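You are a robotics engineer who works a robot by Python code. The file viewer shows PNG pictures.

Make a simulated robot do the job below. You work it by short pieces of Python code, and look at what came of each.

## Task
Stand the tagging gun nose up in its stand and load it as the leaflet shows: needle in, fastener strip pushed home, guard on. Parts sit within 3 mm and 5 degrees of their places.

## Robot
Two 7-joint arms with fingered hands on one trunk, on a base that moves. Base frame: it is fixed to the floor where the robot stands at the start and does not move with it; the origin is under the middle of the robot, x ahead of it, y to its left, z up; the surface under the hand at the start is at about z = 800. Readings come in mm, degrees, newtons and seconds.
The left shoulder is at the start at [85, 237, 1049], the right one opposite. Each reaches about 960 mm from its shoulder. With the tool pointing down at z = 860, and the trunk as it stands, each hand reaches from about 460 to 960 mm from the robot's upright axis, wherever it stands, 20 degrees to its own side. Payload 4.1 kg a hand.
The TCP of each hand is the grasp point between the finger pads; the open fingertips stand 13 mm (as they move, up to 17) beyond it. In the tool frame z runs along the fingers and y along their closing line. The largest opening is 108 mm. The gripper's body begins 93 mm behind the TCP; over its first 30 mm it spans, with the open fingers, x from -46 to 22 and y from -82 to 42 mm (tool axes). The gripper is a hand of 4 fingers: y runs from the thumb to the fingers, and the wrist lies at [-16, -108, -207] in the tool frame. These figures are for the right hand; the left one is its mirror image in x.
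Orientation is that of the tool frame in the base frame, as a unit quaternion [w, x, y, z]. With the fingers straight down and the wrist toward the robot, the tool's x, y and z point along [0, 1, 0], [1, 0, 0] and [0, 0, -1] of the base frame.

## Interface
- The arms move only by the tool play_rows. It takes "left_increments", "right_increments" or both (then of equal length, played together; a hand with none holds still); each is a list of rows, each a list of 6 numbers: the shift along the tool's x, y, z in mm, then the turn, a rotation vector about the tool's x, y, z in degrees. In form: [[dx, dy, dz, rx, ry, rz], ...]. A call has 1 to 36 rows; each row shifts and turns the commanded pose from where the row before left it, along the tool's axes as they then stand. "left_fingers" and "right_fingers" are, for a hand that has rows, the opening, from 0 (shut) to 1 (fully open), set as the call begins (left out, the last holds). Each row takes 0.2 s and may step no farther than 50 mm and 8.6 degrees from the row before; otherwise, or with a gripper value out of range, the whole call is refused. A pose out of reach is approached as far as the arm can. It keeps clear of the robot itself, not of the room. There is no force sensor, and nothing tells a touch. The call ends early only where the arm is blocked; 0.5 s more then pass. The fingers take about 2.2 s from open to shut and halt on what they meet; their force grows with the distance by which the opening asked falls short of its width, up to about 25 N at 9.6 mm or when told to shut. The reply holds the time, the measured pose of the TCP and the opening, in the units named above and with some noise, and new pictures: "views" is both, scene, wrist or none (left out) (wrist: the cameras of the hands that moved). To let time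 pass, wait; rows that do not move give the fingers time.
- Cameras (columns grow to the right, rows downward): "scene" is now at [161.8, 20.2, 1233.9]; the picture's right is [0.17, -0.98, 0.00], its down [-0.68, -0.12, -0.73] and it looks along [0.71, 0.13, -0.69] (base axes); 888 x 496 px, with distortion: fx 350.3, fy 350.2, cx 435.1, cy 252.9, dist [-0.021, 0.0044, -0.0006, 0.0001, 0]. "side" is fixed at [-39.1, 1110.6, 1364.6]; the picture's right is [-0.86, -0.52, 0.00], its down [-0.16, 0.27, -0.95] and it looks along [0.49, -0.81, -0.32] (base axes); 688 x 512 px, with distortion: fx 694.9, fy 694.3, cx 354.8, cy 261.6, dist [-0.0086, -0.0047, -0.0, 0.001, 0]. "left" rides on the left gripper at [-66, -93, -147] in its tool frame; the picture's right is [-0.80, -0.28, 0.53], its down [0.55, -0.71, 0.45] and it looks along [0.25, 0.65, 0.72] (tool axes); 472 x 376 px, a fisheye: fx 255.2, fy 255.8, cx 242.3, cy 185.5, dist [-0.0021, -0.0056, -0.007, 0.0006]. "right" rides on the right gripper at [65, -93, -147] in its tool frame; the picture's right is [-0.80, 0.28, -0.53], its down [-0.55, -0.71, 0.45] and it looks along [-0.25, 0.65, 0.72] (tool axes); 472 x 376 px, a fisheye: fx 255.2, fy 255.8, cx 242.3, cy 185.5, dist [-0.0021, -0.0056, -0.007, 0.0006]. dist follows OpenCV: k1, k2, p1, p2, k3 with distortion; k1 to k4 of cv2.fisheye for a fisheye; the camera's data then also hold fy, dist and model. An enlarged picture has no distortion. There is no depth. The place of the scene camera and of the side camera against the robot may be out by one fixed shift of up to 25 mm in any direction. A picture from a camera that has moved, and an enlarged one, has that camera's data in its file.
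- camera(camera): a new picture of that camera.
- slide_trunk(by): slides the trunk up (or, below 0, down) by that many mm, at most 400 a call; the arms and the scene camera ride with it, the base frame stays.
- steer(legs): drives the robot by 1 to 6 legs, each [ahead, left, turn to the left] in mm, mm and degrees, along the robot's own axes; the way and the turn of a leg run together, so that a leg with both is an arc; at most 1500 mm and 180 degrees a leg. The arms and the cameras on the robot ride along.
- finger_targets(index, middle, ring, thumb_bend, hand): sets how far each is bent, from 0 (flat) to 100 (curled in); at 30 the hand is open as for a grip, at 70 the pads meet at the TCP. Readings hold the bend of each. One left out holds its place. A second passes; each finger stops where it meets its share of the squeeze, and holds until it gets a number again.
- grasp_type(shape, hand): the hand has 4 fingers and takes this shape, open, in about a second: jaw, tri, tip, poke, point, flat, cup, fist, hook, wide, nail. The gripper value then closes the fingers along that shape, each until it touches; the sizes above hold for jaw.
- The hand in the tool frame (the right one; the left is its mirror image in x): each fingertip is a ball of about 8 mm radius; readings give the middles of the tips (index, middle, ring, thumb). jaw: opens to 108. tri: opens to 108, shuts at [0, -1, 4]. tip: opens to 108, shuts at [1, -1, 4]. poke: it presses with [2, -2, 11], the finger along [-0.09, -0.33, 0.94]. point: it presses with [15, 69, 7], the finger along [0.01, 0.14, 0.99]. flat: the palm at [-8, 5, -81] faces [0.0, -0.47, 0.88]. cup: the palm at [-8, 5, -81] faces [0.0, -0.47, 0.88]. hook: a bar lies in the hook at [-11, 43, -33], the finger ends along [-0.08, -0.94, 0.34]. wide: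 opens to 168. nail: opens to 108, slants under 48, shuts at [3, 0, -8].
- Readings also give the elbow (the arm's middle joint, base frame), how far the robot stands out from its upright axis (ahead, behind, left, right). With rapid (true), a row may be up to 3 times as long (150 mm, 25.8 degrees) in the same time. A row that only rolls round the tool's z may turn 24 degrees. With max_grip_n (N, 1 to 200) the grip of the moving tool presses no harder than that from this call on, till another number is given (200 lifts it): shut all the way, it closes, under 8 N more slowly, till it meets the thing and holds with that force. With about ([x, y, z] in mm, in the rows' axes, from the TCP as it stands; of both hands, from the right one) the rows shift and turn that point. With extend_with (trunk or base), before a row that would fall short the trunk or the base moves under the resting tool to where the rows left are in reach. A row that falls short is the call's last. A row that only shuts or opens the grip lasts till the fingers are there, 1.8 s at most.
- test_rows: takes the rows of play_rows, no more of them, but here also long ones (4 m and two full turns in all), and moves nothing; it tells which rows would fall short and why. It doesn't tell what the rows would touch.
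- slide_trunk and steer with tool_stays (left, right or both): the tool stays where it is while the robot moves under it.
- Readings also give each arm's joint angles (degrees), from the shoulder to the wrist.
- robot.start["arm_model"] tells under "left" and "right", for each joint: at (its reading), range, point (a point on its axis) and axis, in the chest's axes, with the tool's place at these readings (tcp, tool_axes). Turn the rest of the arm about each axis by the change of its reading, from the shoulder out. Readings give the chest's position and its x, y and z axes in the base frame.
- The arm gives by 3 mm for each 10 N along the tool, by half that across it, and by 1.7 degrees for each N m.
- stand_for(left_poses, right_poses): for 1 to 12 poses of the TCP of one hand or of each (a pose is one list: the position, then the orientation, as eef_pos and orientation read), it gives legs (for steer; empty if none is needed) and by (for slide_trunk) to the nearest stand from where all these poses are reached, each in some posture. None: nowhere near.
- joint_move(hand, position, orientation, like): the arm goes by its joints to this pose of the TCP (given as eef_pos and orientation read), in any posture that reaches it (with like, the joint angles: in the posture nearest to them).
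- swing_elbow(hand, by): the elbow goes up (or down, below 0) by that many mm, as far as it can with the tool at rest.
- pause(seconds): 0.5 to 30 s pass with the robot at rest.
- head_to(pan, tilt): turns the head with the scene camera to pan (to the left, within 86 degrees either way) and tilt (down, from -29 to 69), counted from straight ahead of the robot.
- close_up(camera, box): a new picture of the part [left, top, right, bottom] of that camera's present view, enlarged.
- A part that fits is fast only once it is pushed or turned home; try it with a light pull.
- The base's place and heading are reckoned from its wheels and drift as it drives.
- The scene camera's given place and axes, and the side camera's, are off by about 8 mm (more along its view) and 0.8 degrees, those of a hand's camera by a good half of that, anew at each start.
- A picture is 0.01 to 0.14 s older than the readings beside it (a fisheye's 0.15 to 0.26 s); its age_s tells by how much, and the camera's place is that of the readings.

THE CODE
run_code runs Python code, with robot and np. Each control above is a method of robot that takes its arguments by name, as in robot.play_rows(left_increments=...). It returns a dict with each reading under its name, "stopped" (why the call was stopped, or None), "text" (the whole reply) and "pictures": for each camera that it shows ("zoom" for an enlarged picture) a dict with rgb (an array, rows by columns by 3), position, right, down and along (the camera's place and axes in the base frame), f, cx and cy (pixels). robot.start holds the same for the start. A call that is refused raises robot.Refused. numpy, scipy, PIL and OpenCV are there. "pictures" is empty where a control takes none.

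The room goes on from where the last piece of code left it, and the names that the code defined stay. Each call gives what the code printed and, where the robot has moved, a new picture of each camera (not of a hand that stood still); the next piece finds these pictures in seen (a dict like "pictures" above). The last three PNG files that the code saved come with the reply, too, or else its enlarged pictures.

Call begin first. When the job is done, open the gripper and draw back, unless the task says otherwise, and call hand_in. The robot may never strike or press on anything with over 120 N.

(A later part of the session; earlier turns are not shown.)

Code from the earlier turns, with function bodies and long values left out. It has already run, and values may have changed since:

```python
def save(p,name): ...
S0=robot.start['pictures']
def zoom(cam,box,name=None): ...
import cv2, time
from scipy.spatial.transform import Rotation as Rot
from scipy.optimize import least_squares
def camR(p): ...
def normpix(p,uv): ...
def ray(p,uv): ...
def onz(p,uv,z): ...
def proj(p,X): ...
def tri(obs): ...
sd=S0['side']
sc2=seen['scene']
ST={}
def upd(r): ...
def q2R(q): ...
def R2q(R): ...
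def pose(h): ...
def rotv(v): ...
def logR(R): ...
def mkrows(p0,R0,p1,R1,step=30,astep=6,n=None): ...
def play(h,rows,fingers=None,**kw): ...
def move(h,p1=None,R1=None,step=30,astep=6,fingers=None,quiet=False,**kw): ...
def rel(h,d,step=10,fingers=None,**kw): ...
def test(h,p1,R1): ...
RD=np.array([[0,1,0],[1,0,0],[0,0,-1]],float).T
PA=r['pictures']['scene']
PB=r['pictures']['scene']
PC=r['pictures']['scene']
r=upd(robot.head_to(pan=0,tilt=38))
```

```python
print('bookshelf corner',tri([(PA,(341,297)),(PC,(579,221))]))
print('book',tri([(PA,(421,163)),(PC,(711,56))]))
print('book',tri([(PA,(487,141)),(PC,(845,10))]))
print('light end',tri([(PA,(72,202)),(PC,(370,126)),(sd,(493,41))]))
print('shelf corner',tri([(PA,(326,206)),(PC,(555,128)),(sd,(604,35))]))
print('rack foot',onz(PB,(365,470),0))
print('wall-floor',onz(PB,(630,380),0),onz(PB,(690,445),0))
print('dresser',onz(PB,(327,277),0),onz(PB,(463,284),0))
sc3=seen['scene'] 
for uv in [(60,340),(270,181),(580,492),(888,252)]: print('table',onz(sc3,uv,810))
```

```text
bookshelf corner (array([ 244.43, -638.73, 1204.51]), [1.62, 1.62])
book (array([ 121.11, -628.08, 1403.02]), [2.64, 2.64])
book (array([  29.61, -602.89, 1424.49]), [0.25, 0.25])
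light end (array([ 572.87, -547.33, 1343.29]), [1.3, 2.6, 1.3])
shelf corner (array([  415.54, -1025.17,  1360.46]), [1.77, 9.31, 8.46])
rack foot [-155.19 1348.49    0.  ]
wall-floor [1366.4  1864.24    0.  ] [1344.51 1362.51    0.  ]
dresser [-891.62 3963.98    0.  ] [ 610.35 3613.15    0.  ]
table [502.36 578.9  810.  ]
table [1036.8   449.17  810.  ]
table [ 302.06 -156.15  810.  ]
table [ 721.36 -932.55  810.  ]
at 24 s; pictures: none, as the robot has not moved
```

```python
def Rh(psi,a=0,b=0): return rotv([0,0,psi])@RD@rotv([a,0,0])@rotv([0,b,0])
print(test('right',[540,30,1000],Rh(-60,-10)))
r=move('right',[540,30,1000],Rh(-60,-10)); print(ST['right_elbow'],ST['right_joint angles'],ST['stands out'])
r=upd(robot.head_to(pan=-30,tilt=33))
```

```text
every row is in reach
right fingertips at the last pose, as now bent (base frame): [[579.0, -17.0, 1006.0], [563.0, -27.0, 1007.0], [547.0, -35.0, 1010.0], [505.0, 80.0, 987.0]]
right at [539.8  32.4 999.8] err [-0.2  2.4 -0.2] ang [ 0.03 -0.04  0.03] w 107.6
[381.5, -157.1, 1310.7] [130.8, 21.8, -104.1, 83.5, -77.4, 102.8, -46.4] [631.0, 289.0, 676.0, 302.0]
at 28 s; pictures: scene, right, side
```

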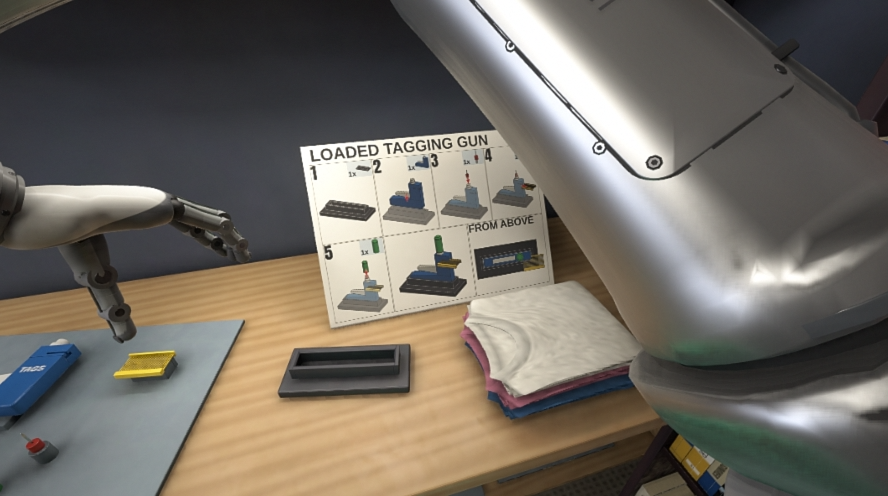

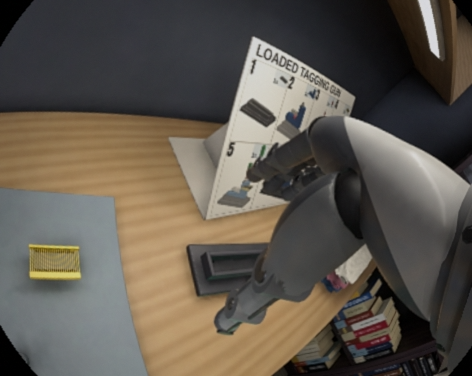

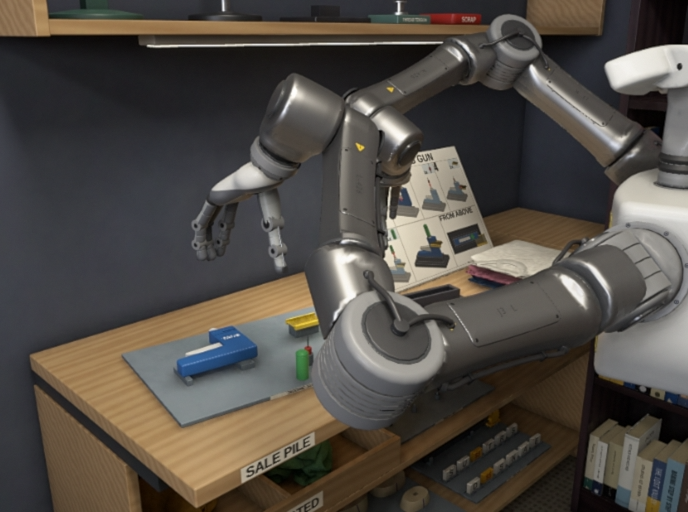

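```python
sc4=seen['scene']; r4=seen['right']
for n,a,b in [('TL',(301,147),(253,37)),('BL',(331,327),(206,219))]:
    print(n,tri([(sc4,a),(r4,b)]))
print('TR',tri([(sc2,(600,131)),(r4,(355,97)),(sd,(455,146))]))
print('BR',tri([(sc2,(608,295)),(sd,(494,244))]))
# rectangle fit in the scene camera's own frame
obs=[(sc4,0,(301,147)),(sc4,3,(331,327)),(sc2,1,(600,131)),(sc2,2,(608,295)),(sc2,3,(378,320)),(sc3,1,(844,117)),(sc3,3,(505,283))]
def rect(x):
    o=np.array([x[0],x[1],812.]);u=np.array([np.sin(x[2]),-np.cos(x[2]),0]);n=np.array([np.cos(x[2]),np.sin(x[2]),0]);v=n*np.sin(x[3])+np.array([0,0,np.cos(x[3])])
    return o,u,v,np.array([o+v*x[5],o+v*x[5]+u*x[4],o+u*x[4],o])
f=lambda x:np.concatenate([proj(p,rect(x)[3][i])[0]-uv for p,i,uv in obs])
s=least_squares(f,[630,-120,-0.2,0.3,420,297]);print(s.x,s.fun); LO,LU,LV,LC=rect(s.x); LW,LH=s.x[4:];print(LC)
TS=3.0 # px per mm
def tgrid(step=1):
    uu,vv=np.meshgrid(np.arange(0,int(LW*TS),step)/TS,LH-np.arange(0,int(LH*TS),step)/TS)
    return LO+uu[...,None]*LU+vv[...,None]*LV
TG=tgrid()
def rectify(p):
    uv=proj(p,TG.reshape(-1,3)).reshape(TG.shape[0],TG.shape[1],2).astype(np.float32)
    g=cv2.cvtColor(p['rgb'],cv2.COLOR_RGB2GRAY)
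    return cv2.remap(g,uv[...,0],uv[...,1],cv2.INTER_CUBIC),(uv[...,0]>2)&(uv[...,1]>2)&(uv[...,0]<g.shape[1]-3)&(uv[...,1]<g.shape[0]-3)
zt=[zoom('scene',[290,125,560,235]),zoom('scene',[300,215,570,335])]
T=np.zeros(TG.shape[:2],np.uint8)
for z in zt:
    g,m=rectify(z);T[m]=g[m]; print(z['f'],z['rgb'].shape)
save(T,'a.png')
```

```text
TL (array([ 754.33, -152.54, 1076.1 ]), [11.1, 11.1])
BL (array([ 604.57, -113.83,  825.32]), [6.77, 6.77])
TR (array([ 659.2 , -567.43, 1081.63]), [10.76, 13.06, 7.14])
BR (array([ 519.65, -529.49,  840.19]), [13.82, 13.82])
[ 625.95 -122.19   -0.22    0.5   446.02  314.95] [-0.69 -3.53  1.17 -0.11  1.57 -0.84 -0.38 -1.28  0.72 -0.28 -1.05  3.37 -1.77  1.48]
[[ 773.95 -155.4  1088.02]
 [ 676.3  -590.6  1088.02]
 [ 528.3  -557.39  812.  ]
 [ 625.95 -122.19  812.  ]]
1145.9 (498, 888, 3)
1146.9 (498, 888, 3)
at 28 s; pictures: a.png
```

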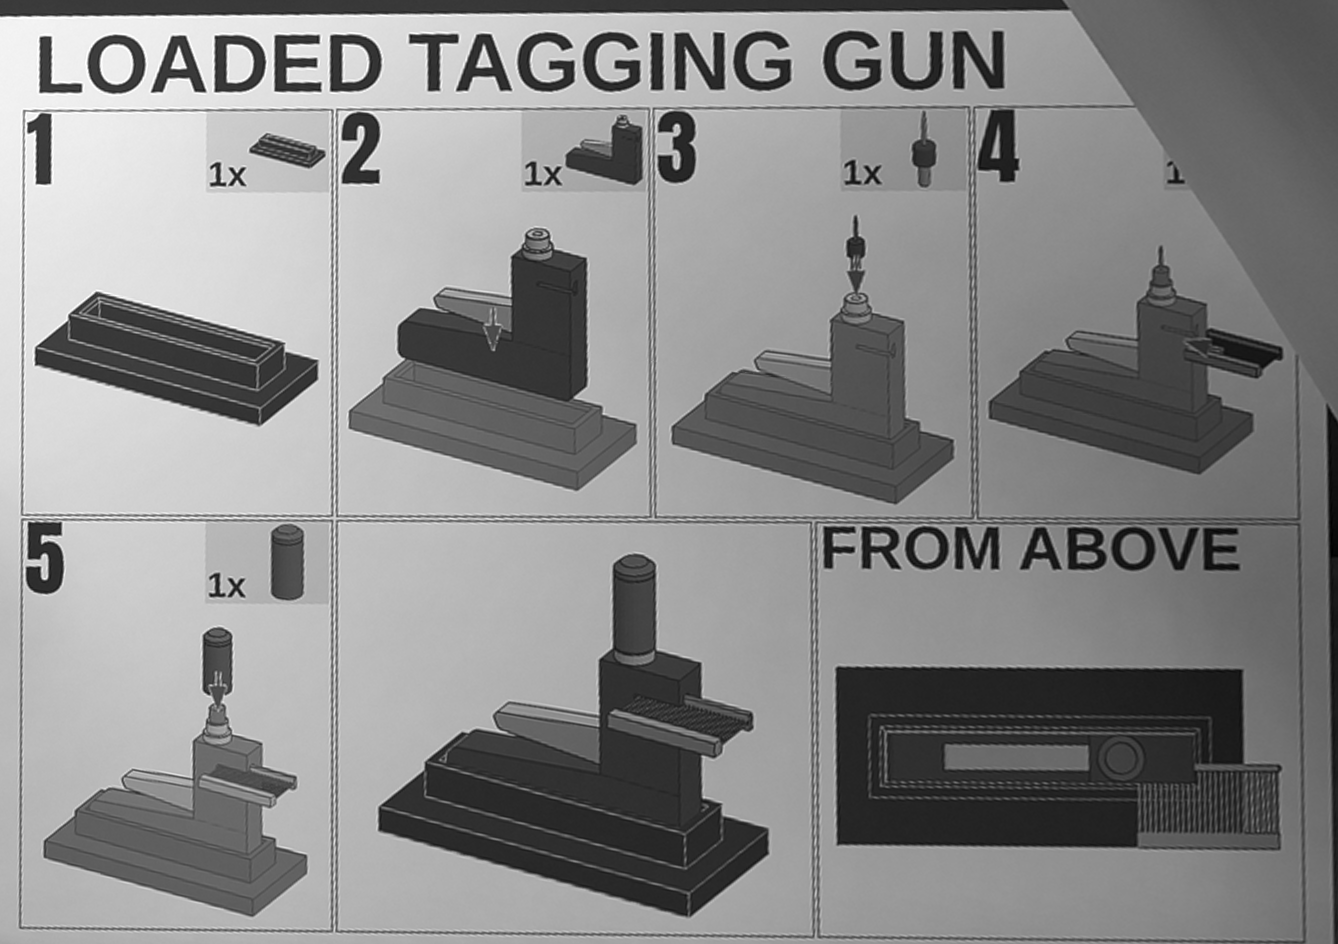

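```python
CAMP={'right':np.array([65,-93,-147.]),'left':np.array([-66,-93,-147.])}
CAMR={}
for h,pic in (('right',r4),('left',robot.camera(camera='left')['pictures']['left'])):
    p,R=pose(h); CAMP[h]=R.T@(pic['position']-p); CAMR[h]=R.T@camR(pic); print(h,CAMP[h],CAMR[h].T.round(4).tolist())
def fakepic(h,p,R):
    d={k:v for k,v in S0[h].items() if k!='rgb'}; Rc=R@CAMR[h]
    d.update(position=np.array(p)+R@CAMP[h],right=Rc[:,0],down=Rc[:,1],along=Rc[:,2]); return d
HM=np.zeros((376,472),np.uint8); cv2.fillPoly(HM,[np.array([(240,170),(310,110),(370,112),(472,170),(472,376),(380,376),(370,270),(300,305),(230,342),(208,320),(262,250),(280,205),(245,190)])],1)
HMs={'right':HM,'left':HM[:,::-1]}
def visible(h,pic,X):
    uv=proj(pic,X); c=(X-pic['position'])@camR(pic)
    ok=(c[:,2]>0.45*np.linalg.norm(c,axis=1))&(uv[:,0]>8)&(uv[:,0]<464)&(uv[:,1]>8)&(uv[:,1]<368)
    i=np.clip(uv,0,[471,375]).astype(int); return ok&(HMs[h][i[:,1],i[:,0]]==0),uv
G=TG[40::60,40::60].reshape(-1,3)
cands=[((540,30,1000),-60,-10,0),((520,-20,980),-75,-25,0),((500,-40,1000),-70,-30,20),((500,-80,990),-60,-45,0),((500,-120,990),-45,-45,-25),((500,-120,990),-45,-45,25),((520,-100,980),-30,-60,0),((520,-100,980),-30,-60,-30),((520,-100,980),-30,-60,30),((520,-180,980),-20,-70,0),((500,-60,980),-90,0,20),((500,-60,980),-90,0,-20),((500,-160,980),-30,-30,-30),((500,-160,980),-30,-30,30)]
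for c in cands:
    R=Rh(*c[1:]); pic=fakepic('right',c[0],R); v,uv=visible('right',pic,G)
    print(c,round(v.mean(),2),pic['position'],'wrist',np.array(c[0])+R@[-16,-108,-207])
```

```text
right [  65.93  -89.85 -147.03] [[-0.7984, 0.2835, -0.5313], [-0.5483, -0.7069, 0.4468], [-0.2489, 0.648, 0.7198]]
left [ -64.52  -93.22 -147.15] [[-0.7986, -0.2812, 0.5321], [0.5478, -0.7059, 0.449], [0.2493, 0.6501, 0.7178]]
((540, 30, 1000), -60, -10, 0) 0.53 [ 540.09  161.71 1129.19] wrist [ 454.99  145.24 1185.1 ]
((520, -20, 980), -75, -25, 0) 0.97 [ 546.53  135.75 1075.28] wrist [ 456.57  154.91 1121.96]
((500, -40, 1000), -70, -30, 20) 0.75 [ 456.87  112.62 1094.26] wrist [ 355.03  107.36 1109.72]
((500, -80, 990), -60, -45, 0) 0.96 [ 473.35   98.03 1030.43] wrist [ 374.77  104.9  1060.  ]
((500, -120, 990), -45, -45, -25) 1.0 [ 488.57   63.81 1000.99] wrist [ 400.42   82.79 1051.07]
((500, -120, 990), -45, -45, 25) 0.42 [ 372.83    3.8  1040.39] wrist [ 283.47  -47.69 1041.51]
((520, -100, 980), -30, -60, 0) 0.62 [403.79  43.23 975.7 ] wrist [309.98   2.78 989.97]
((520, -100, 980), -30, -60, -30) 1.0 [475.63  76.44 949.37] wrist [377.61  85.72 980.1 ]
((520, -100, 980), -30, -60, 30) 0.32 [352.66 -22.34 982.33] wrist [ 286.11 -100.47  972.1 ]
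((520, -180, 980), -20, -70, 0) 0.62 [383.84 -60.28 945.85] wrist [ 297.03 -115.87  949.31]
((500, -60, 980), -90, 0, 20) 0.85 [ 511.67   29.85 1140.71] wrist [ 414.17   48.   1169.04]
((500, -60, 980), -90, 0, -20) 0.52 [ 612.24   29.85 1095.61] wrist [ 555.76   48.   1179.99]
((500, -160, 980), -30, -30, -30) 0.84 [ 457.06   15.62 1016.8 ] wrist [ 382.73   11.22 1088.18]
((500, -160, 980), -30, -30, 30) 0.3 [ 354.99  -95.23 1073.9 ] wrist [ 286.16 -172.05 1074.32]
at 28 s; pictures: none, as the robot has not moved
```

```python
def chk(h):
    pic=robot.camera(camera=h)['pictures'][h]; p,R=pose(h)
    print(h,ST['t'],p,pic['position'],R.T@(pic['position']-p),logR(CAMR[h].T@R.T@camR(pic)),ST[h+'_joint angles'],ST['chest position'])
chk('right');chk('left')
upd(robot.pause(seconds=1));chk('right');chk('left')
for i in range(3):
    play('right',[[0]*6]);chk('right');chk('left')
upd(robot.pause(seconds=2));chk('right');chk('left')
```

```text
right 28.4 [ 539.6   32.6 1000. ] [ 539.   164.5 1129. ] [  65.93  -89.85 -147.03] [-0. -0. -0.] [130.8, 21.8, -104.0, 83.5, -77.5, 102.8, -46.5] [3.5, 2.7, 1042.9]
left 28.4 [ 549.5  391.8 1044.4] [ 456.7  327.7 1192. ] [ -64.52  -93.22 -147.15] [0. 0. 0.] [44.8, 81.4, -7.2, 126.7, 79.8, -96.5, 49.6] [3.5, 2.7, 1042.9]
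right 29.4 [ 539.6   32.6 1000. ] [ 539.   164.5 1129. ] [  65.93  -89.85 -147.03] [-0.  0.  0.] [130.8, 21.8, -104.0, 83.5, -77.5, 102.8, -46.5] [3.5, 2.7, 1042.9]
left 29.4 [ 549.4  391.8 1044.4] [ 456.7  327.7 1192.1] [ -64.52  -93.12 -147.26] [0. 0. 0.] [44.9, 81.4, -7.2, 126.7, 79.8, -96.5, 49.6] [3.5, 2.7, 1042.9]
right 29.7 [ 539.6   32.6 1000. ] [ 539.1  164.5 1129. ] [  66.09  -90.09 -146.82] [0.08 0.08 0.01] [130.8, 21.8, -104.0, 83.5, -77.5, 102.8, -46.5] [3.5, 2.7, 1042.9]
left 29.7 [ 549.5  391.8 1044.4] [ 456.7  327.7 1192.1] [ -64.52  -93.22 -147.25] [ 0.01 -0.    0.  ] [44.9, 81.4, -7.2, 126.7, 79.8, -96.5, 49.6] [3.5, 2.7, 1042.9]
right 30.0 [ 539.6   32.5 1000. ] [ 539.   164.5 1129. ] [  65.98  -89.94 -147.05] [-0.  0.  0.] [130.8, 21.8, -104.0, 83.5, -77.5, 102.8, -46.5] [3.5, 2.7, 1042.9]
left 30.0 [ 549.4  391.8 1044.4] [ 456.7  327.7 1192.1] [ -64.52  -93.12 -147.26] [ 0. -0.  0.] [44.9, 81.4, -7.2, 126.7, 79.8, -96.6, 49.6] [3.5, 2.7, 1042.9]
right 30.3 [ 539.6   32.5 1000. ] [ 539.   164.5 1129. ] [  65.98  -89.94 -147.05] [-0.  0.  0.] [130.8, 21.8, -104.0, 83.5, -77.5, 102.8, -46.5] [3.5, 2.7, 1042.9]
left 30.3 [ 549.4  391.8 1044.4] [ 456.7  327.7 1192.1] [ -64.52  -93.12 -147.26] [0.01 0.   0.  ] [44.9, 81.4, -7.2, 126.7, 79.8, -96.5, 49.6] [3.5, 2.7, 1042.9]
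right 32.3 [ 539.6   32.6 1000. ] [ 539.   164.5 1129. ] [  65.93  -89.85 -147.03] [-0. -0. -0.] [130.8, 21.8, -104.0, 83.5, -77.5, 102.8, -46.5] [3.5, 2.7, 1042.9]
left 32.3 [ 549.4  391.8 1044.4] [ 456.7  327.7 1192.1] [ -64.52  -93.12 -147.26] [0. 0. 0.] [44.9, 81.4, -7.2, 126.7, 79.8, -96.6, 49.6] [3.5, 2.7, 1042.9]
at 32 s; pictures: scene, side
```

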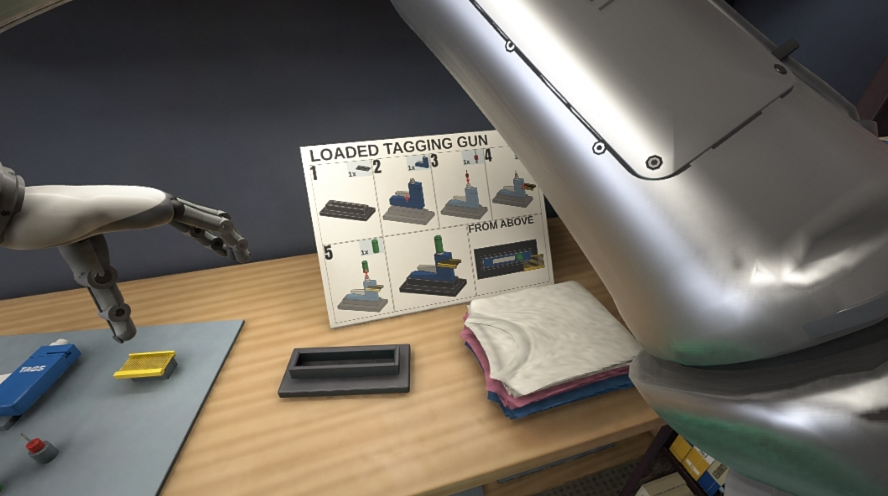

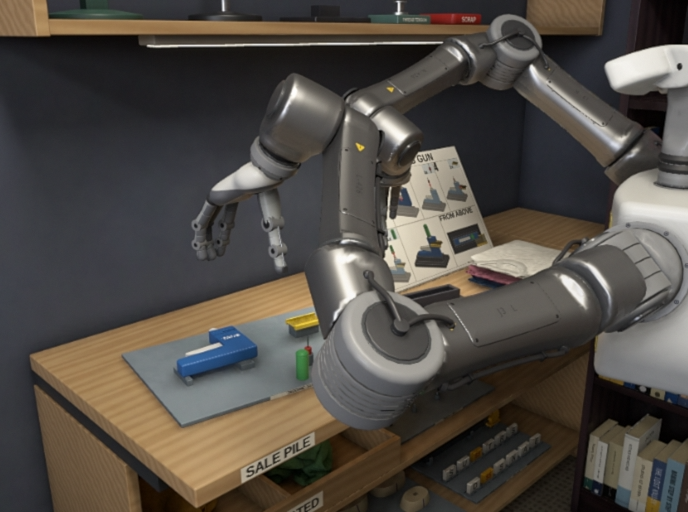

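```python
CMD={h:pose(h) for h in('left','right')}
CMD['right']=(np.array([540.8,32.5,999.6]),CMD['right'][1])
def play(h,rows,fingers=None,**kw):
    for i in range(0,len(rows),36):
        a={h+'_increments':rows[i:i+36]}
        if fingers is not None: a[h+'_fingers']=float(fingers)
        r=upd(robot.play_rows(**a,**kw))
        if r['stopped']:
            print(r['text'][:300]); CMD[h]=pose(h); break
        p,R=CMD[h]
        for row in rows[i:i+36]:
            p=p+R@np.array(row[:3]); R=R@rotv(row[3:])
        CMD[h]=(p,R)
    return r
def move(h,p1=None,R1=None,step=30,astep=6,fingers=None,quiet=False,**kw):
    p0,R0=CMD[h]
    p1=p0 if p1 is None else np.array(p1,float); R1=R0 if R1 is None else R1
    r=play(h,mkrows(p0,R0,p1,R1,step,astep),fingers,**kw)
    p,R=pose(h)
    if not quiet: print(h,'at',p,'err',p-p1,'ang',logR(R@R1.T),'w',ST[h+'_grip_width'],'elbow',ST[h+'_elbow'])
    return r
def rel(h,d,step=10,fingers=None,**kw):
    p0,R0=CMD[h]; return move(h,p0+np.array(d,float),R0,step=step,fingers=fingers,**kw)
def test(h,p1,R1):
    p0,R0=CMD[h]
    r=robot.test_rows(**{h+'_increments':mkrows(p0,R0,np.array(p1,float),R1,50,8.5)}); return r['text']
VIEWS=[]
def grab(h):
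    upd(robot.pause(seconds=0.6))
    pic=robot.camera(camera=h)['pictures'][h]
    v,uv=visible(h,pic,G); zs=[]
    if v.sum()>10:
        lo=uv[v].min(0)-6;hi=uv[v].max(0)+6
        n=np.ceil((hi-lo)/130).astype(int)
        for i in range(n[0]):
            for j in range(n[1]):
                a=lo+(hi-lo)*[i,j]/n;b=lo+(hi-lo)*[i+1,j+1]/n
                if ((uv[v]>a)&(uv[v]<b)).all(1).sum()<8: continue
                zs.append(zoom(h,[max(a[0],0),max(a[1],0),min(b[0],472),min(b[1],376)]))
    p,R=pose(h)
    VIEWS.append(dict(h=h,pic=pic,zs=zs,p=p,R=R,cmd=CMD[h],st=dict(ST)))
    print(len(VIEWS)-1,len(zs),'camoff',R.T@(pic['position']-p),'world',pic['position']-p-R@[65 if h=='right' else -66,-93,-147],'read-cmd',p-CMD[h][0],'chest',ST['chest position'])
grab('right')
for c in [((520,-20,980),-75,-25,0),((500,-60,980),-90,0,20),((500,-40,1000),-70,-30,20),((500,-80,990),-60,-45,0)]:
    t=test('right',c[0],Rh(*c[1:]))
    if not t.startswith('every'): print(t); continue
    move('right',c[0],Rh(*c[1:])); grab('right')
save(VIEWS[-1]['zs'][0],'a.png')
```

```text
0 3 camoff [  65.98  -89.94 -147.05] world [ 2.36 -2.1   0.58] read-cmd [-1.2  0.   0.4] chest [3.5, 2.7, 1042.9]
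right at [518.4 -22.  979.9] err [-1.6 -2.  -0.1] ang [ 0.23 -0.4   0.05] w 107.6 elbow [353.7, -98.4, 1324.3]
1 4 camoff [  67.41  -93.63 -146.33] world [ 2.26  0.9  -0.85] read-cmd [-1.7 -1.5  0.1] chest [3.1, 1.7, 1043.8]
right at [498.8 -61.7 980.1] err [-1.2 -1.7  0.1] ang [ 0.17  0.19 -0.32] w 107.6 elbow [335.8, -208.6, 1371.9]
2 4 camoff [  66.34  -91.95 -145.55] world [ 1.75 -1.05 -0.91] read-cmd [-1.3 -1.7  0.1] chest [3.0, 1.2, 1043.7]
right at [498.4 -41.7 999.8] err [-1.6 -1.7 -0.2] ang [ 0.11 -0.13 -0.38] w 107.6 elbow [299.9, -95.1, 1371.1]
3 4 camoff [  67.47  -92.4  -146.  ] world [2.7  0.36 0.22] read-cmd [-1.6 -1.7 -0.1] chest [3.9, 2.6, 1042.6]
right at [499.3 -80.4 989.5] err [-0.7 -0.4 -0.5] ang [ 0.17  0.15 -0.05] w 107.6 elbow [336.1, -87.2, 1333.2]
4 4 camoff [  65.68  -91.83 -146.73] world [ 1.1  -0.55  0.63] read-cmd [-0.6  0.1  0. ] chest [3.9, 2.6, 1042.9]
at 42 s; pictures: scene, right, side, a.png
```

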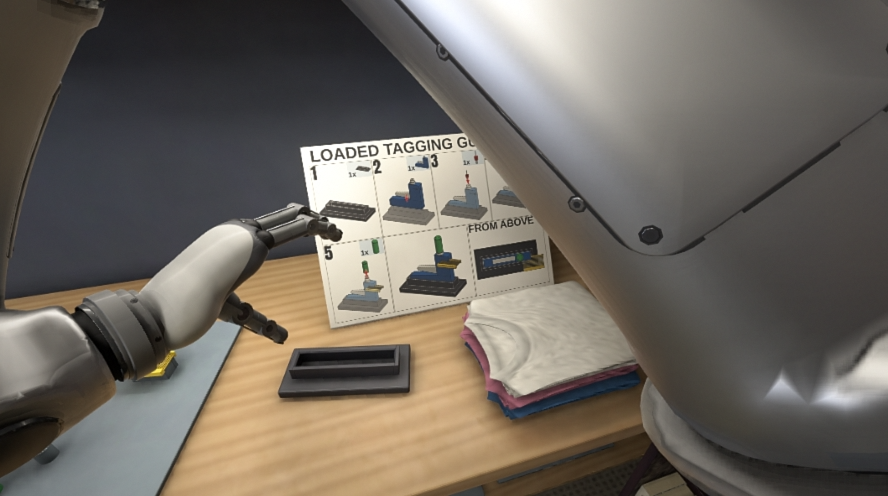

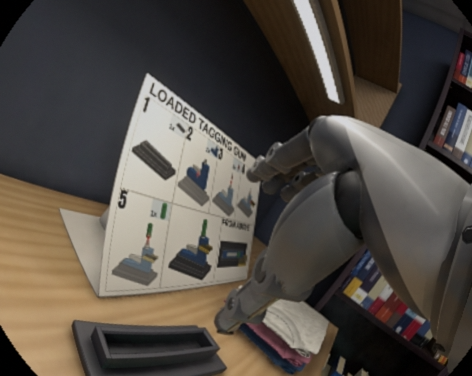

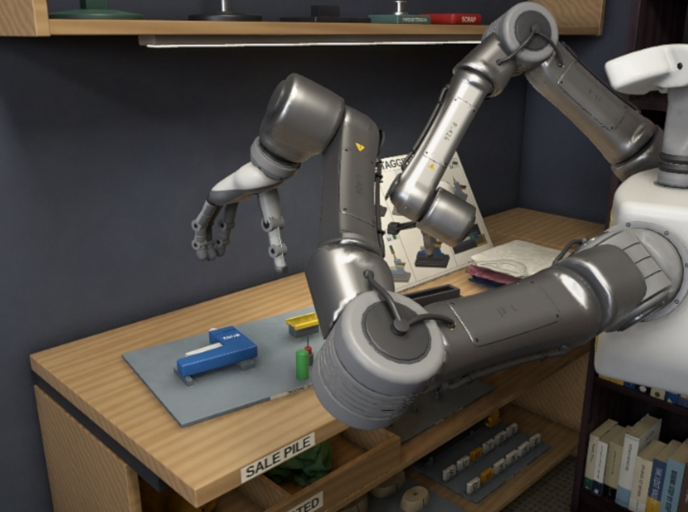

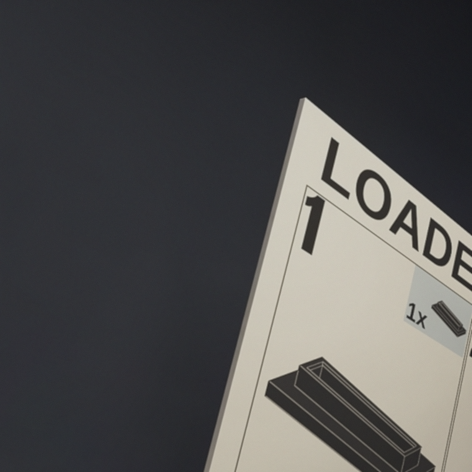

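```python
for c in [((500,-120,990),-45,-45,-25),((520,-100,980),-30,-60,-30),((520,-180,980),-20,-65,0),((500,-160,980),-30,-30,-30),((480,-260,990),5,-40,-30)]:
    t=test('right',c[0],Rh(*c[1:]))
    if not t.startswith('every'): print(t); continue
    move('right',c[0],Rh(*c[1:])); grab('right'); print(ST['stands out'])
```

```text
right at [ 500.8 -120.2  989.9] err [ 0.8 -0.2 -0.1] ang [ 0.03  0.06 -0.5 ] w 107.6 elbow [339.7, -86.7, 1334.8]
5 4 camoff [  67.07  -92.82 -146.58] world [ 1.92  0.48 -0.76] read-cmd [-0.2 -0.9  0.2] chest [4.3, 3.2, 1043.5]
[631.0, 289.0, 676.0, 308.0]
right hand would fall short: row 2, 3 (row 2: the arm would meet the robot's body; short by 7.0 mm and 5.0 degrees; another posture of the arm reaches the last pose; with extend_with the robot looks for a place from which the rows are in reach)
right fingertips at the last pose, as now bent (base frame): [[554.0, -115.0, 1029.0], [539.0, -125.0, 1034.0], [523.0, -131.0, 1040.0], [488.0, -91.0, 928.0]]
right at [ 518.8 -179.3  981.9] err [-1.2  0.7  1.9] ang [ 0.18  0.54 -1.21] w 107.6 elbow [367.6, -86.4, 1299.1]
6 6 camoff [  68.06  -92.49 -145.17] world [ 2.85  2.17 -0.33] read-cmd [-1.1  0.5  1.9] chest [3.6, 1.6, 1041.5]
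[631.0, 289.0, 675.0, 310.0]
right at [ 500.  -159.   981.1] err [0.  1.  1.1] ang [ 0.2   0.74 -1.6 ] w 107.6 elbow [329.0, -166.1, 1365.5]
7 5 camoff [  66.89  -93.72 -147.15] world [ 0.69  1.58 -1.06] read-cmd [-0.1  0.8  1.3] chest [3.8, 1.6, 1041.5]
[631.0, 289.0, 675.0, 299.0]
right hand would fall short: row 4, 5 (row 4: joint 4 at its end (1 is at the shoulder); short by 3.0 mm and 1.0 degrees; the last pose is in reach with the trunk moved by -100.0 mm; with extend_with the robot looks for a place from which the rows are in reach)
right fingertips at the last pose, as now bent (base frame): [[528.0, -249.0, 1023.0], [524.0, -266.0, 1031.0], [517.0, -280.0, 1040.0], [428.0, -268.0, 953.0]]
at 50 s; pictures: scene, right, side, 131_zoom.png, 132_zoom.png, 133_zoom.png
```

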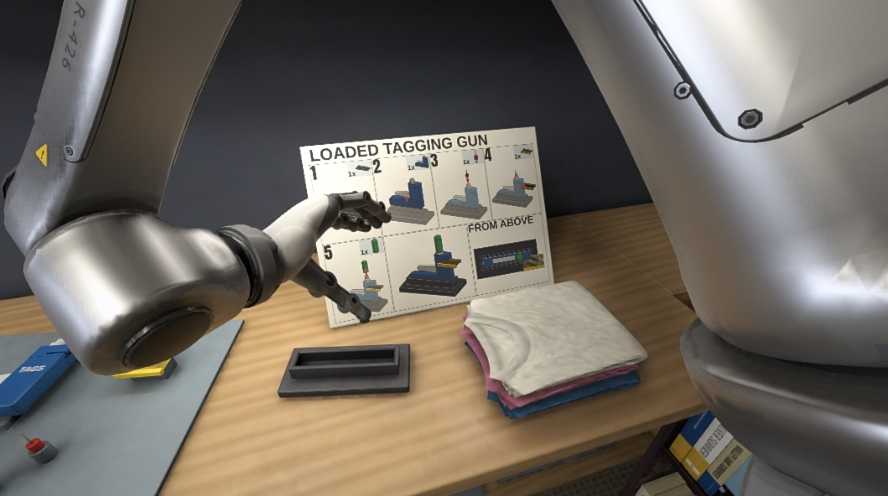

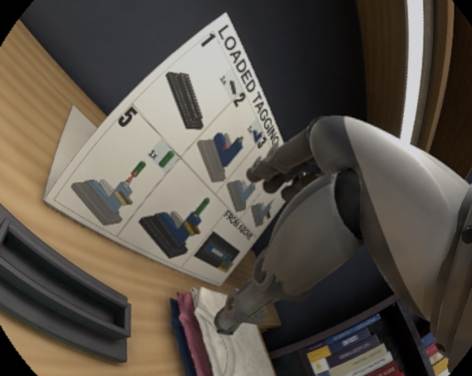

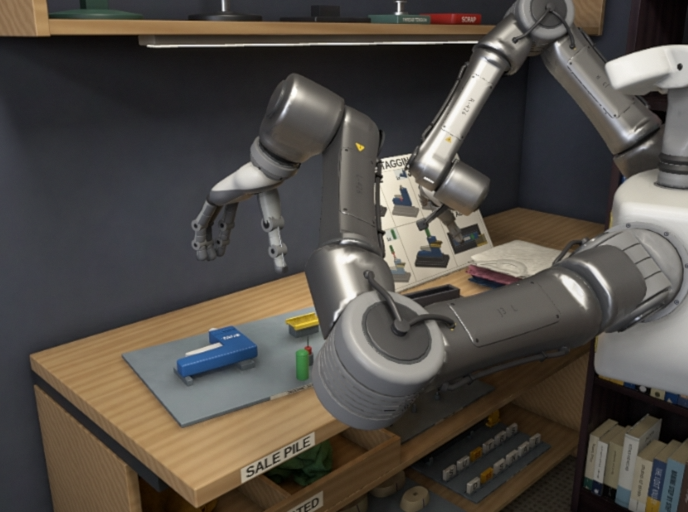

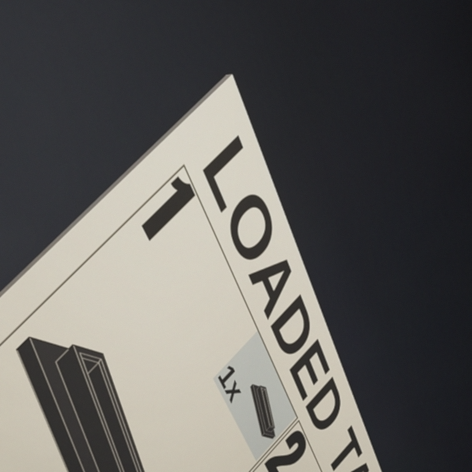

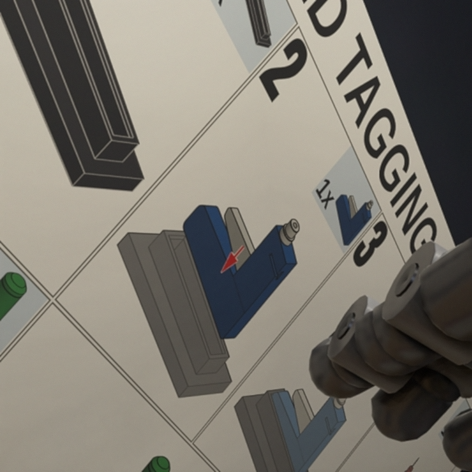

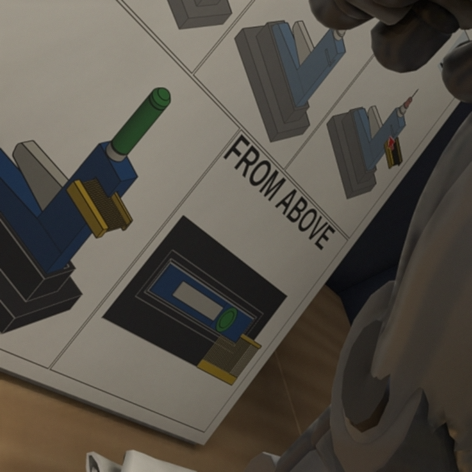

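```python
print(test('right',[520,-200,1020],RD))
move('right',[520,-160,1010],Rh(-10,-10,-10)); move('right',[500,-250,1020],RD); print(ST['right_joint angles'],ST['stands out'])
sift=cv2.SIFT_create(3000)
def prep(g): 
    g=g.astype(np.float32); b=cv2.GaussianBlur(g,(0,0),25)+8; return g/b
Tm=np.ones_like(T); cv2.fillPoly(Tm,[np.array([(1040,0),(1338,0),(1338,450)])],0); Tm[:20]=0
Tn=prep(T); T8=np.clip(Tn*150,0,255).astype(np.uint8)
kT,dT=sift.detectAndCompute(T8,Tm)
PTS=cv2.goodFeaturesToTrack(cv2.GaussianBlur(Tn,(0,0),2),220,0.03,35,mask=cv2.erode(Tm,np.ones((61,61),np.uint8),borderValue=0),blockSize=11).reshape(-1,2).round().astype(int)
print(len(PTS))
def t2X(uv): uv=np.array(uv,float).reshape(-1,2); return LO+uv[:,:1]/TS*LU+(LH-uv[:,1:]/TS)*LV
def match(z):
    g,m=rectify(z); 
    if m.mean()<0.02: return {}
    g[~m]=np.median(g[m])
    k,d=sift.detectAndCompute(np.clip(prep(g)*150,0,255).astype(np.uint8),cv2.erode(m.astype(np.uint8),np.ones((9,9),np.uint8)))
    if d is None or len(k)<10: return {}
    ms=cv2.BFMatcher().knnMatch(d,dT,k=3)
    good=[a for l in ms for a in l[:2] if a.distance<0.85*l[2].distance and np.linalg.norm(np.array(k[a.queryIdx].pt)-kT[a.trainIdx].pt)<170]
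    if len(good)<10: return {}
    A=np.float32([kT[a.trainIdx].pt for a in good]);B=proj(z,t2X([k[a.queryIdx].pt for a in good])).astype(np.float32)
    H,inl=cv2.findHomography(A,B,cv2.RANSAC,2.0)
    if H is None or inl.sum()<10: return {}
    gray=cv2.cvtColor(z['rgb'],cv2.COLOR_RGB2GRAY); out={}
    for it in range(2):
        w=cv2.warpPerspective(gray,H,T.shape[::-1],flags=cv2.INTER_CUBIC|cv2.WARP_INVERSE_MAP).astype(np.float32)
        mm=cv2.warpPerspective(np.ones_like(gray),H,T.shape[::-1],flags=cv2.INTER_NEAREST|cv2.WARP_INVERSE_MAP)
        w=cv2.GaussianBlur(w,(0,0),1.2);Tb=cv2.GaussianBlur(T.astype(np.float32),(0,0),1.5); out={}
        for i,(x,y) in enumerate(PTS):
            a=22;s=7
            if y-a-s<0 or x-a-s<0 or mm[y-a-s:y+a+s+1,x-a-s:x+a+s+1].min()==0: continue
            c=cv2.matchTemplate(w[y-a-s:y+a+s+1,x-a-s:x+a+s+1],Tb[y-a:y+a+1,x-a:x+a+1],cv2.TM_CCOEFF_NORMED)
            j,l=np.unravel_index(c.argmax(),c.shape)
            if c.max()<0.88 or min(j,l)==0 or j==c.shape[0]-1 or l==c.shape[1]-1: continue
            dx=0.5*(c[j,l-1]-c[j,l+1])/(c[j,l-1]-2*c[j,l]+c[j,l+1]);dy=0.5*(c[j-1,l]-c[j+1,l])/(c[j-1,l]-2*c[j,l]+c[j+1,l])
            q=H@[x+l-s+dx,y+j-s+dy,1];out[i]=q[:2]/q[2]
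        if len(out)<6: return {}
        H2,inl=cv2.findHomography(np.float32([PTS[i] for i in out]),np.float32(list(out.values())),cv2.RANSAC,1.0)
        if H2 is None: return {}
        H=H2; out={i:v for (i,v),o in zip(out.items(),inl.ravel()) if o}
    return {i:normpix(z,v)[0] for i,v in out.items()}
def domatch(v):
    if 'm' in v: return
    v['m']={}
    for z in v['zs']: v['m'].update(match(z))
    print(v['h'],len(v['m']),end='; ')
t0=time.time()
for v in VIEWS: domatch(v)
print(time.time()-t0)
```

```text
every row is in reach
right fingertips at the last pose, as now bent (base frame): [[579.0, -192.0, 1015.0], [580.0, -211.0, 1015.0], [579.0, -229.0, 1019.0], [457.0, -205.0, 1018.0]]
right at [ 519.3 -159.1 1009.4] err [-0.7  0.9 -0.6] ang [ 0.06  0.32 -1.42] w 107.6 elbow [277.7, -372.1, 1379.2]
right at [ 495.9 -247.7 1019.2] err [-4.1  2.3 -0.8] ang [ 0.16  0.32 -1.21] w 107.6 elbow [197.5, -526.4, 1292.2]
[141.4, 86.7, -122.6, 123.3, -88.4, 60.5, -118.4] [631.0, 289.0, 675.0, 610.0]
156
right 67; right 132; right 130; right 108; right 140; right 134; right 105; right 133; 25.36834692955017
at 53 s; pictures: scene, right, side
```

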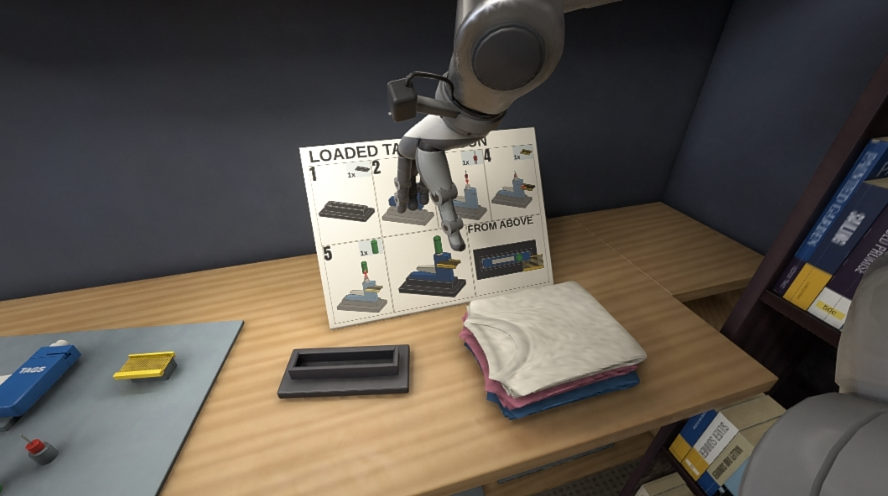

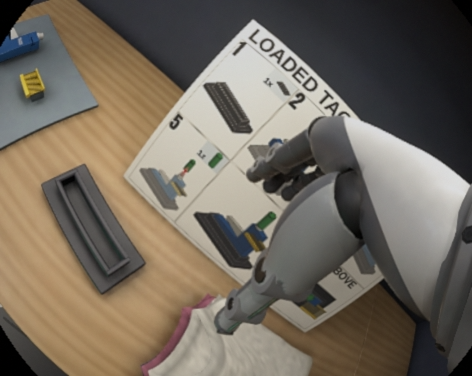

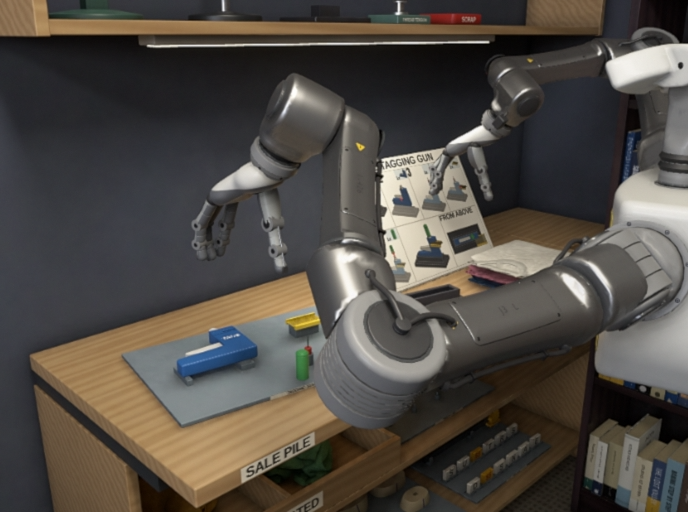

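```python
grab('right'); domatch(VIEWS[-1])
CMD['right']=pose('right')
move('right',[530,-140,1020],RD); print(ST['right_joint angles'],ST['stands out'])
# plane model: leaflet points = homography of template px
P2=np.c_[PTS[:,0]/TS-LW/2,LH/2-PTS[:,1]/TS]
Rl0=np.c_[LU,LV,np.cross(LU,LV)]; Cl0=LO+LU*LW/2+LV*LH/2
def leafpts(x):
    h=x[6:11]; w=1+P2@h[3:5]*1e-3
    u=(P2[:,0]*(1+h[0])+h[2]*P2[:,1])/w; v=P2[:,1]*(1+h[1])/w
    return Cl0+x[:3]+np.c_[u,v,0*u]@(Rl0@rotv(x[3:6])).T
def campose(v,c,mode):
    if mode=='cam' or v['h'] not in('left','right'): p=v['pic']['position'];R=camR(v['pic'])
    elif mode=='tcp': R=camR(v['pic']);p=v['p']+R@CAMR[v['h']].T@CAMP[v['h']]
    elif mode=='tcpq': R=v['R']@CAMR[v['h']];p=v['p']+v['R']@CAMP[v['h']]
    return p+R@c[:3],R@rotv(c[3:6])
def vres(v,X,p,R):
    ii=list(v['m']); n=np.array([v['m'][i] for i in ii]); n=n/np.linalg.norm(n,axis=1)[:,None]
    c=(X[ii]-p)@R; c/=np.linalg.norm(c,axis=1)[:,None]
    return ((c-n)[:,:2]*1000).ravel()
for mode in('cam','tcp','tcpq'):
    f=lambda x:np.concatenate([vres(v,leafpts(x),*campose(v,x[11:17],mode)) for v in VIEWS])
    s=least_squares(f,np.zeros(17),loss='soft_l1'); print(mode,np.sqrt(np.mean(s.fun**2)),s.x[:6],s.x[6:11]*100,s.x[11:])
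    X=leafpts(s.x)
    for v in VIEWS:
        p,R=campose(v,s.x[11:17],mode)
        s2=least_squares(lambda d:vres(v,X,p+d[:3],rotv(d[3:])@R),np.zeros(6),loss='soft_l1')
        print('   ',round(np.sqrt(np.mean(vres(v,X,p,R)**2)),2),round(np.sqrt(np.mean(s2.fun**2)),2),s2.x)
```

```text
8 6 camoff [  65.79  -90.64 -147.31] world [2.38 0.74 0.29] read-cmd [-4.3  1.8 -0.8] chest [3.3, 0.5, 1043.2]
right 57; right at [ 530.  -140.9 1018.5] err [ 0.  -0.9 -1.5] ang [ 0.24  0.41 -0.49] w 107.6 elbow [276.4, -436.0, 1339.8]
[136.8, 67.4, -115.8, 116.6, -86.9, 58.2, -106.2] [630.0, 289.0, 674.0, 518.0]
cam 1.3892325580015634 [-25.1   12.63 -14.01  -1.05  -1.29  -0.85] [-4.98 -3.98  0.29  5.48 -2.96] [ 0.96  0.32 -1.89 -0.17 -0.67  0.95]
    2.38 0.06 [ 0.18  1.74 -1.09 -0.03  0.02  0.04]
    1.19 0.12 [ 0.15 -0.29  0.11 -0.06  0.   -0.06]
    0.69 0.11 [ 0.71 -0.86 -0.41  0.03  0.12  0.  ]
    0.95 0.14 [ 0.76  0.47  0.07 -0.08  0.   -0.07]
    1.18 0.09 [ 1.35  1.27 -0.44 -0.02  0.06 -0.15]
    1.15 0.12 [ 0.33  0.12 -0.46 -0.08 -0.1   0.03]
    1.76 0.19 [-1.18  0.41  0.    0.18 -0.12 -0.06]
    0.76 0.12 [ 0.17 -0.34 -0.69 -0.09 -0.09 -0.06]
    2.77 0.33 [-0.57  1.48 -2.55 -0.09 -0.21 -0.03]
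tcp 1.0711682802289206 [-26.5   13.39 -12.89  -1.25  -1.47  -0.72] [-5.57 -4.62  0.83  5.51 -4.51] [-2.06  1.92 -1.79 -0.12 -0.34  0.94]
    0.56 0.05 [-0.13 -1.65 -0.    0.06  0.03  0.09]
    0.25 0.11 [-0.51  0.14  0.05 -0.01 -0.01  0.05]
    0.85 0.11 [-0.91 -1.29 -1.17 -0.   -0.12  0.11]
    1.26 0.15 [ 0.06 -0.11 -0.56 -0.12 -0.04  0.09]
    0.71 0.08 [ 0.11 -0.02  0.45 -0.01  0.13 -0.04]
    0.7 0.12 [-0.17  0.33 -0.   -0.01  0.01  0.07]
    0.7 0.11 [-0.08  0.87  0.07  0.03  0.04 -0.07]
    2.0 0.1 [-0.91  0.8  -0.37 -0.03 -0.01 -0.1 ]
    1.57 0.11 [ 1.01 -0.85  0.2   0.13  0.01  0.09]
tcpq 1.1451134661064337 [-26.81  13.89 -12.54  -1.37  -1.49  -0.8 ] [-5.68 -4.91  0.78  5.01 -4.53] [-2.43  1.16 -0.94 -0.13 -0.22  0.84]
    1.13 0.06 [ 0.11 -2.16  0.51  0.2   0.04  0.01]
    0.42 0.12 [-0.1   0.25  0.18 -0.02  0.07  0.  ]
    0.77 0.11 [-0.43 -0.71 -0.84  0.02 -0.15  0.06]
    0.53 0.16 [ 1.16  0.17 -0.42 -0.1   0.03 -0.11]
    0.62 0.09 [ 0.08  0.04  0.51 -0.03  0.19  0.05]
    0.84 0.12 [-0.18  0.46  0.24  0.01 -0.07  0.04]
    0.72 0.12 [ 0.1   1.11  0.08 -0.03  0.07 -0.15]
    2.44 0.11 [-1.18  0.92  0.56  0.12  0.09 -0.08]
    1.39 0.15 [ 0.73 -0.02  0.38  0.11 -0.03 -0.1 ]
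at 55 s; pictures: scene, right, side, 145_zoom.png, 146_zoom.png, 147_zoom.png
```

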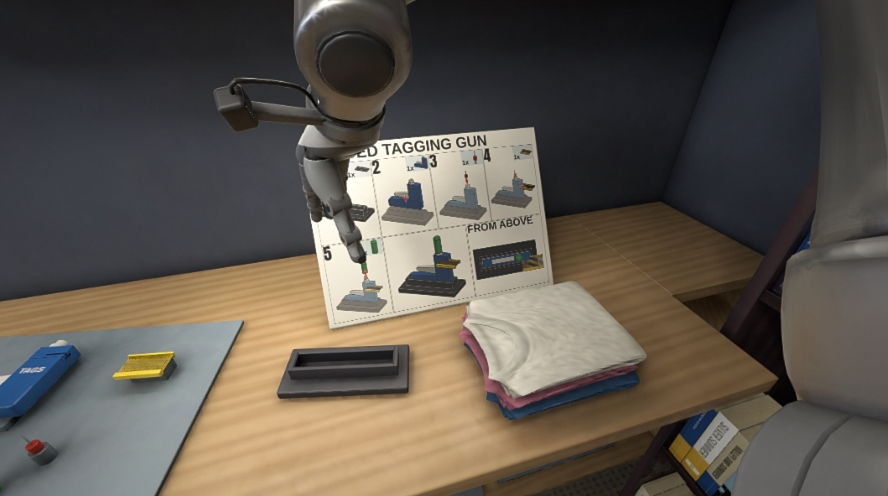

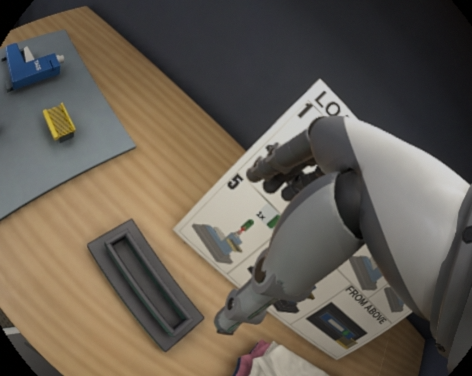

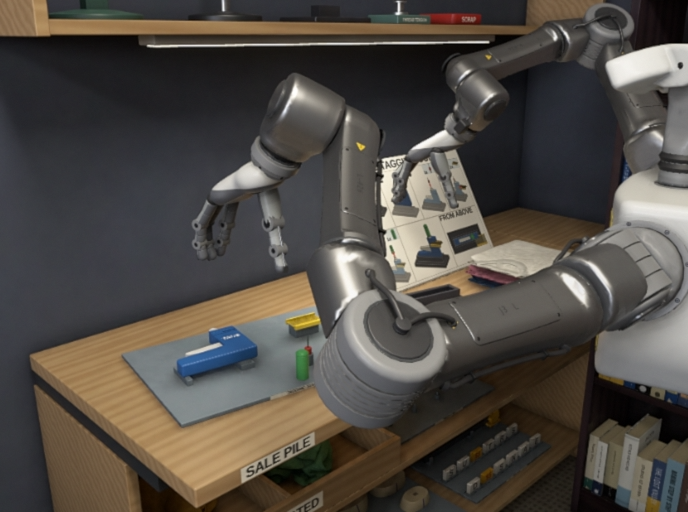

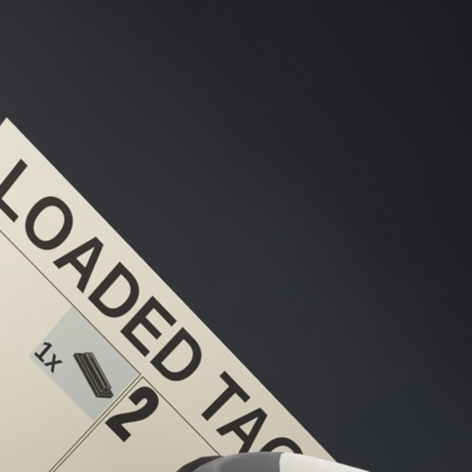

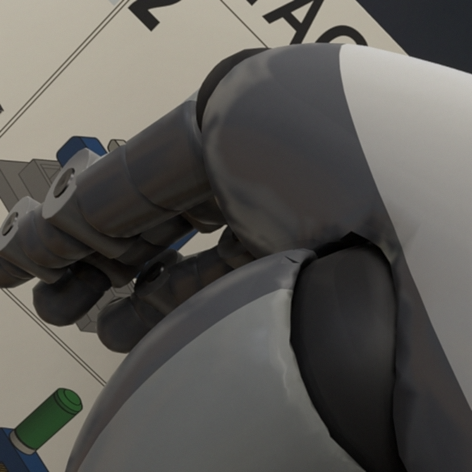

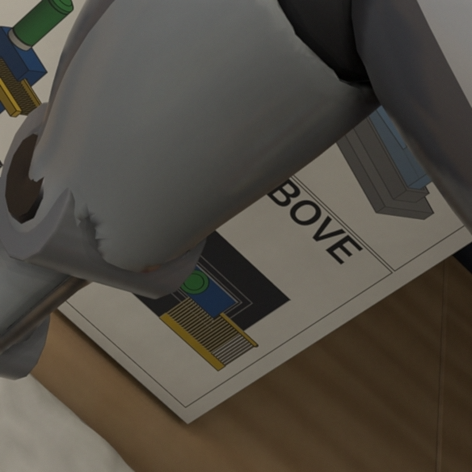

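```python
def grabs(cam='scene',tile=170):
    pic=robot.camera(camera=cam)['pictures'][cam]
    uv=proj(pic,G); Hh,Ww=pic['rgb'].shape[:2]
    v=(uv[:,0]>0)&(uv[:,0]<Ww)&(uv[:,1]>0)&(uv[:,1]<Hh)
    lo=np.maximum(uv[v].min(0)-6,0);hi=np.minimum(uv[v].max(0)+6,[Ww,Hh])
    n=np.ceil((hi-lo)/[tile*1.7,tile*0.8]).astype(int);zs=[]
    for i in range(n[0]):
        for j in range(n[1]):
            a=lo+(hi-lo)*[i,j]/n;b=lo+(hi-lo)*[i+1,j+1]/n; zs.append(zoom(cam,[*a,*b]))
    VIEWS.append(dict(h=cam,pic=pic,zs=zs,st=dict(ST))); domatch(VIEWS[-1])
for pt in [(-30,33),(0,40),(10,30),(-15,48),(-50,25)]:
    upd(robot.head_to(pan=pt[0],tilt=pt[1])); upd(robot.pause(seconds=0.5)); grabs()
grabs('side')
upd(robot.head_to(pan=5,tilt=38))
cands=[((560,200,980),-20,0,0),((560,150,980),-30,-20,0),((560,120,980),-20,-30,20),((560,120,980),-40,-30,-20),((560,100,980),-40,-50,0),((600,100,980),-20,-60,30),((600,100,980),-30,-60,-20),((600,100,980),-60,-20,20),((600,100,980),10,-10,30),((650,100,980),0,0,30),((650,100,980),0,0,-30),((650,100,980),-40,-70,0)]
for c in cands:
    R=Rh(*c[1:]); pic=fakepic('left',c[0],R); v,uv=visible('left',pic,G)
    print(c,round(v.mean(),2),pic['position'],'wrist',np.array(c[0])+R@[16,-108,-207],test('left',c[0],R)[:110].split('\n')[0])
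save(np.zeros((8,8),np.uint8),'a.png')
```

```text
scene 137; scene 122; scene 100; scene 136; scene 129; side 97; ((560, 200, 980), -20, 0, 0) 0.2 [ 450.34  171.26 1127.15] wrist [ 463.99  251.97 1187.  ] every row is in reach
((560, 150, 980), -30, -20, 0) 0.7 [ 408.29  163.09 1086.4 ] wrist [ 418.8   250.   1137.58] every row is in reach
((560, 120, 980), -20, -30, 20) 0.15 [ 391.59   63.22 1034.04] wrist [ 359.07  133.79 1099.2 ] left hand would fall short: row 4, 5, 6 (row 4: joint 4, 6 at its end (1 is at the shoulder); short by 46.0 mm
((560, 120, 980), -40, -30, -20) 1.0 [ 430.12  215.54 1072.26] wrist [ 471.12  306.63 1089.72] every row is in reach
((560, 100, 980), -40, -50, 0) 0.97 [ 386.27  161.55 1003.18] wrist [ 395.63  258.81 1030.32] every row is in reach
((600, 100, 980), -20, -60, 30) 0.09 [434.47  22.49 946.86] wrist [366.2  89.7 980.1] left hand would fall short: row 4 (row 4: joint 4, 6 at its end (1 is at the shoulder); short by 28.0 mm and 6
((600, 100, 980), -30, -60, -20) 0.88 [434.23 183.82 979.45] wrist [454.37 283.19 980.99] every row is in reach
((600, 100, 980), -60, -20, 20) 0.76 [ 440.24  154.8  1057.32] wrist [ 466.76  219.24 1130.99] every row is in reach
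((600, 100, 980), 10, -10, 30) 0.0 [ 515.8   -46.3  1057.55] wrist [ 478.8   -12.4  1145.67] every row is in reach
((650, 100, 980), 0, 0, 30) 0.0 [ 556.78  -29.45 1075.18] wrist [ 542.     10.36 1167.27] every row is in reach
((650, 100, 980), 0, 0, -30) 0.27 [ 556.78  117.7  1139.7 ] wrist [ 542.    217.36 1151.27] every row is in reach
((650, 100, 980), -40, -70, 0) 0.52 [478.18 159.96 942.73] wrist [482.98 261.03 949.31] every row is in reach
at 65 s; pictures: scene, side, a.png
```

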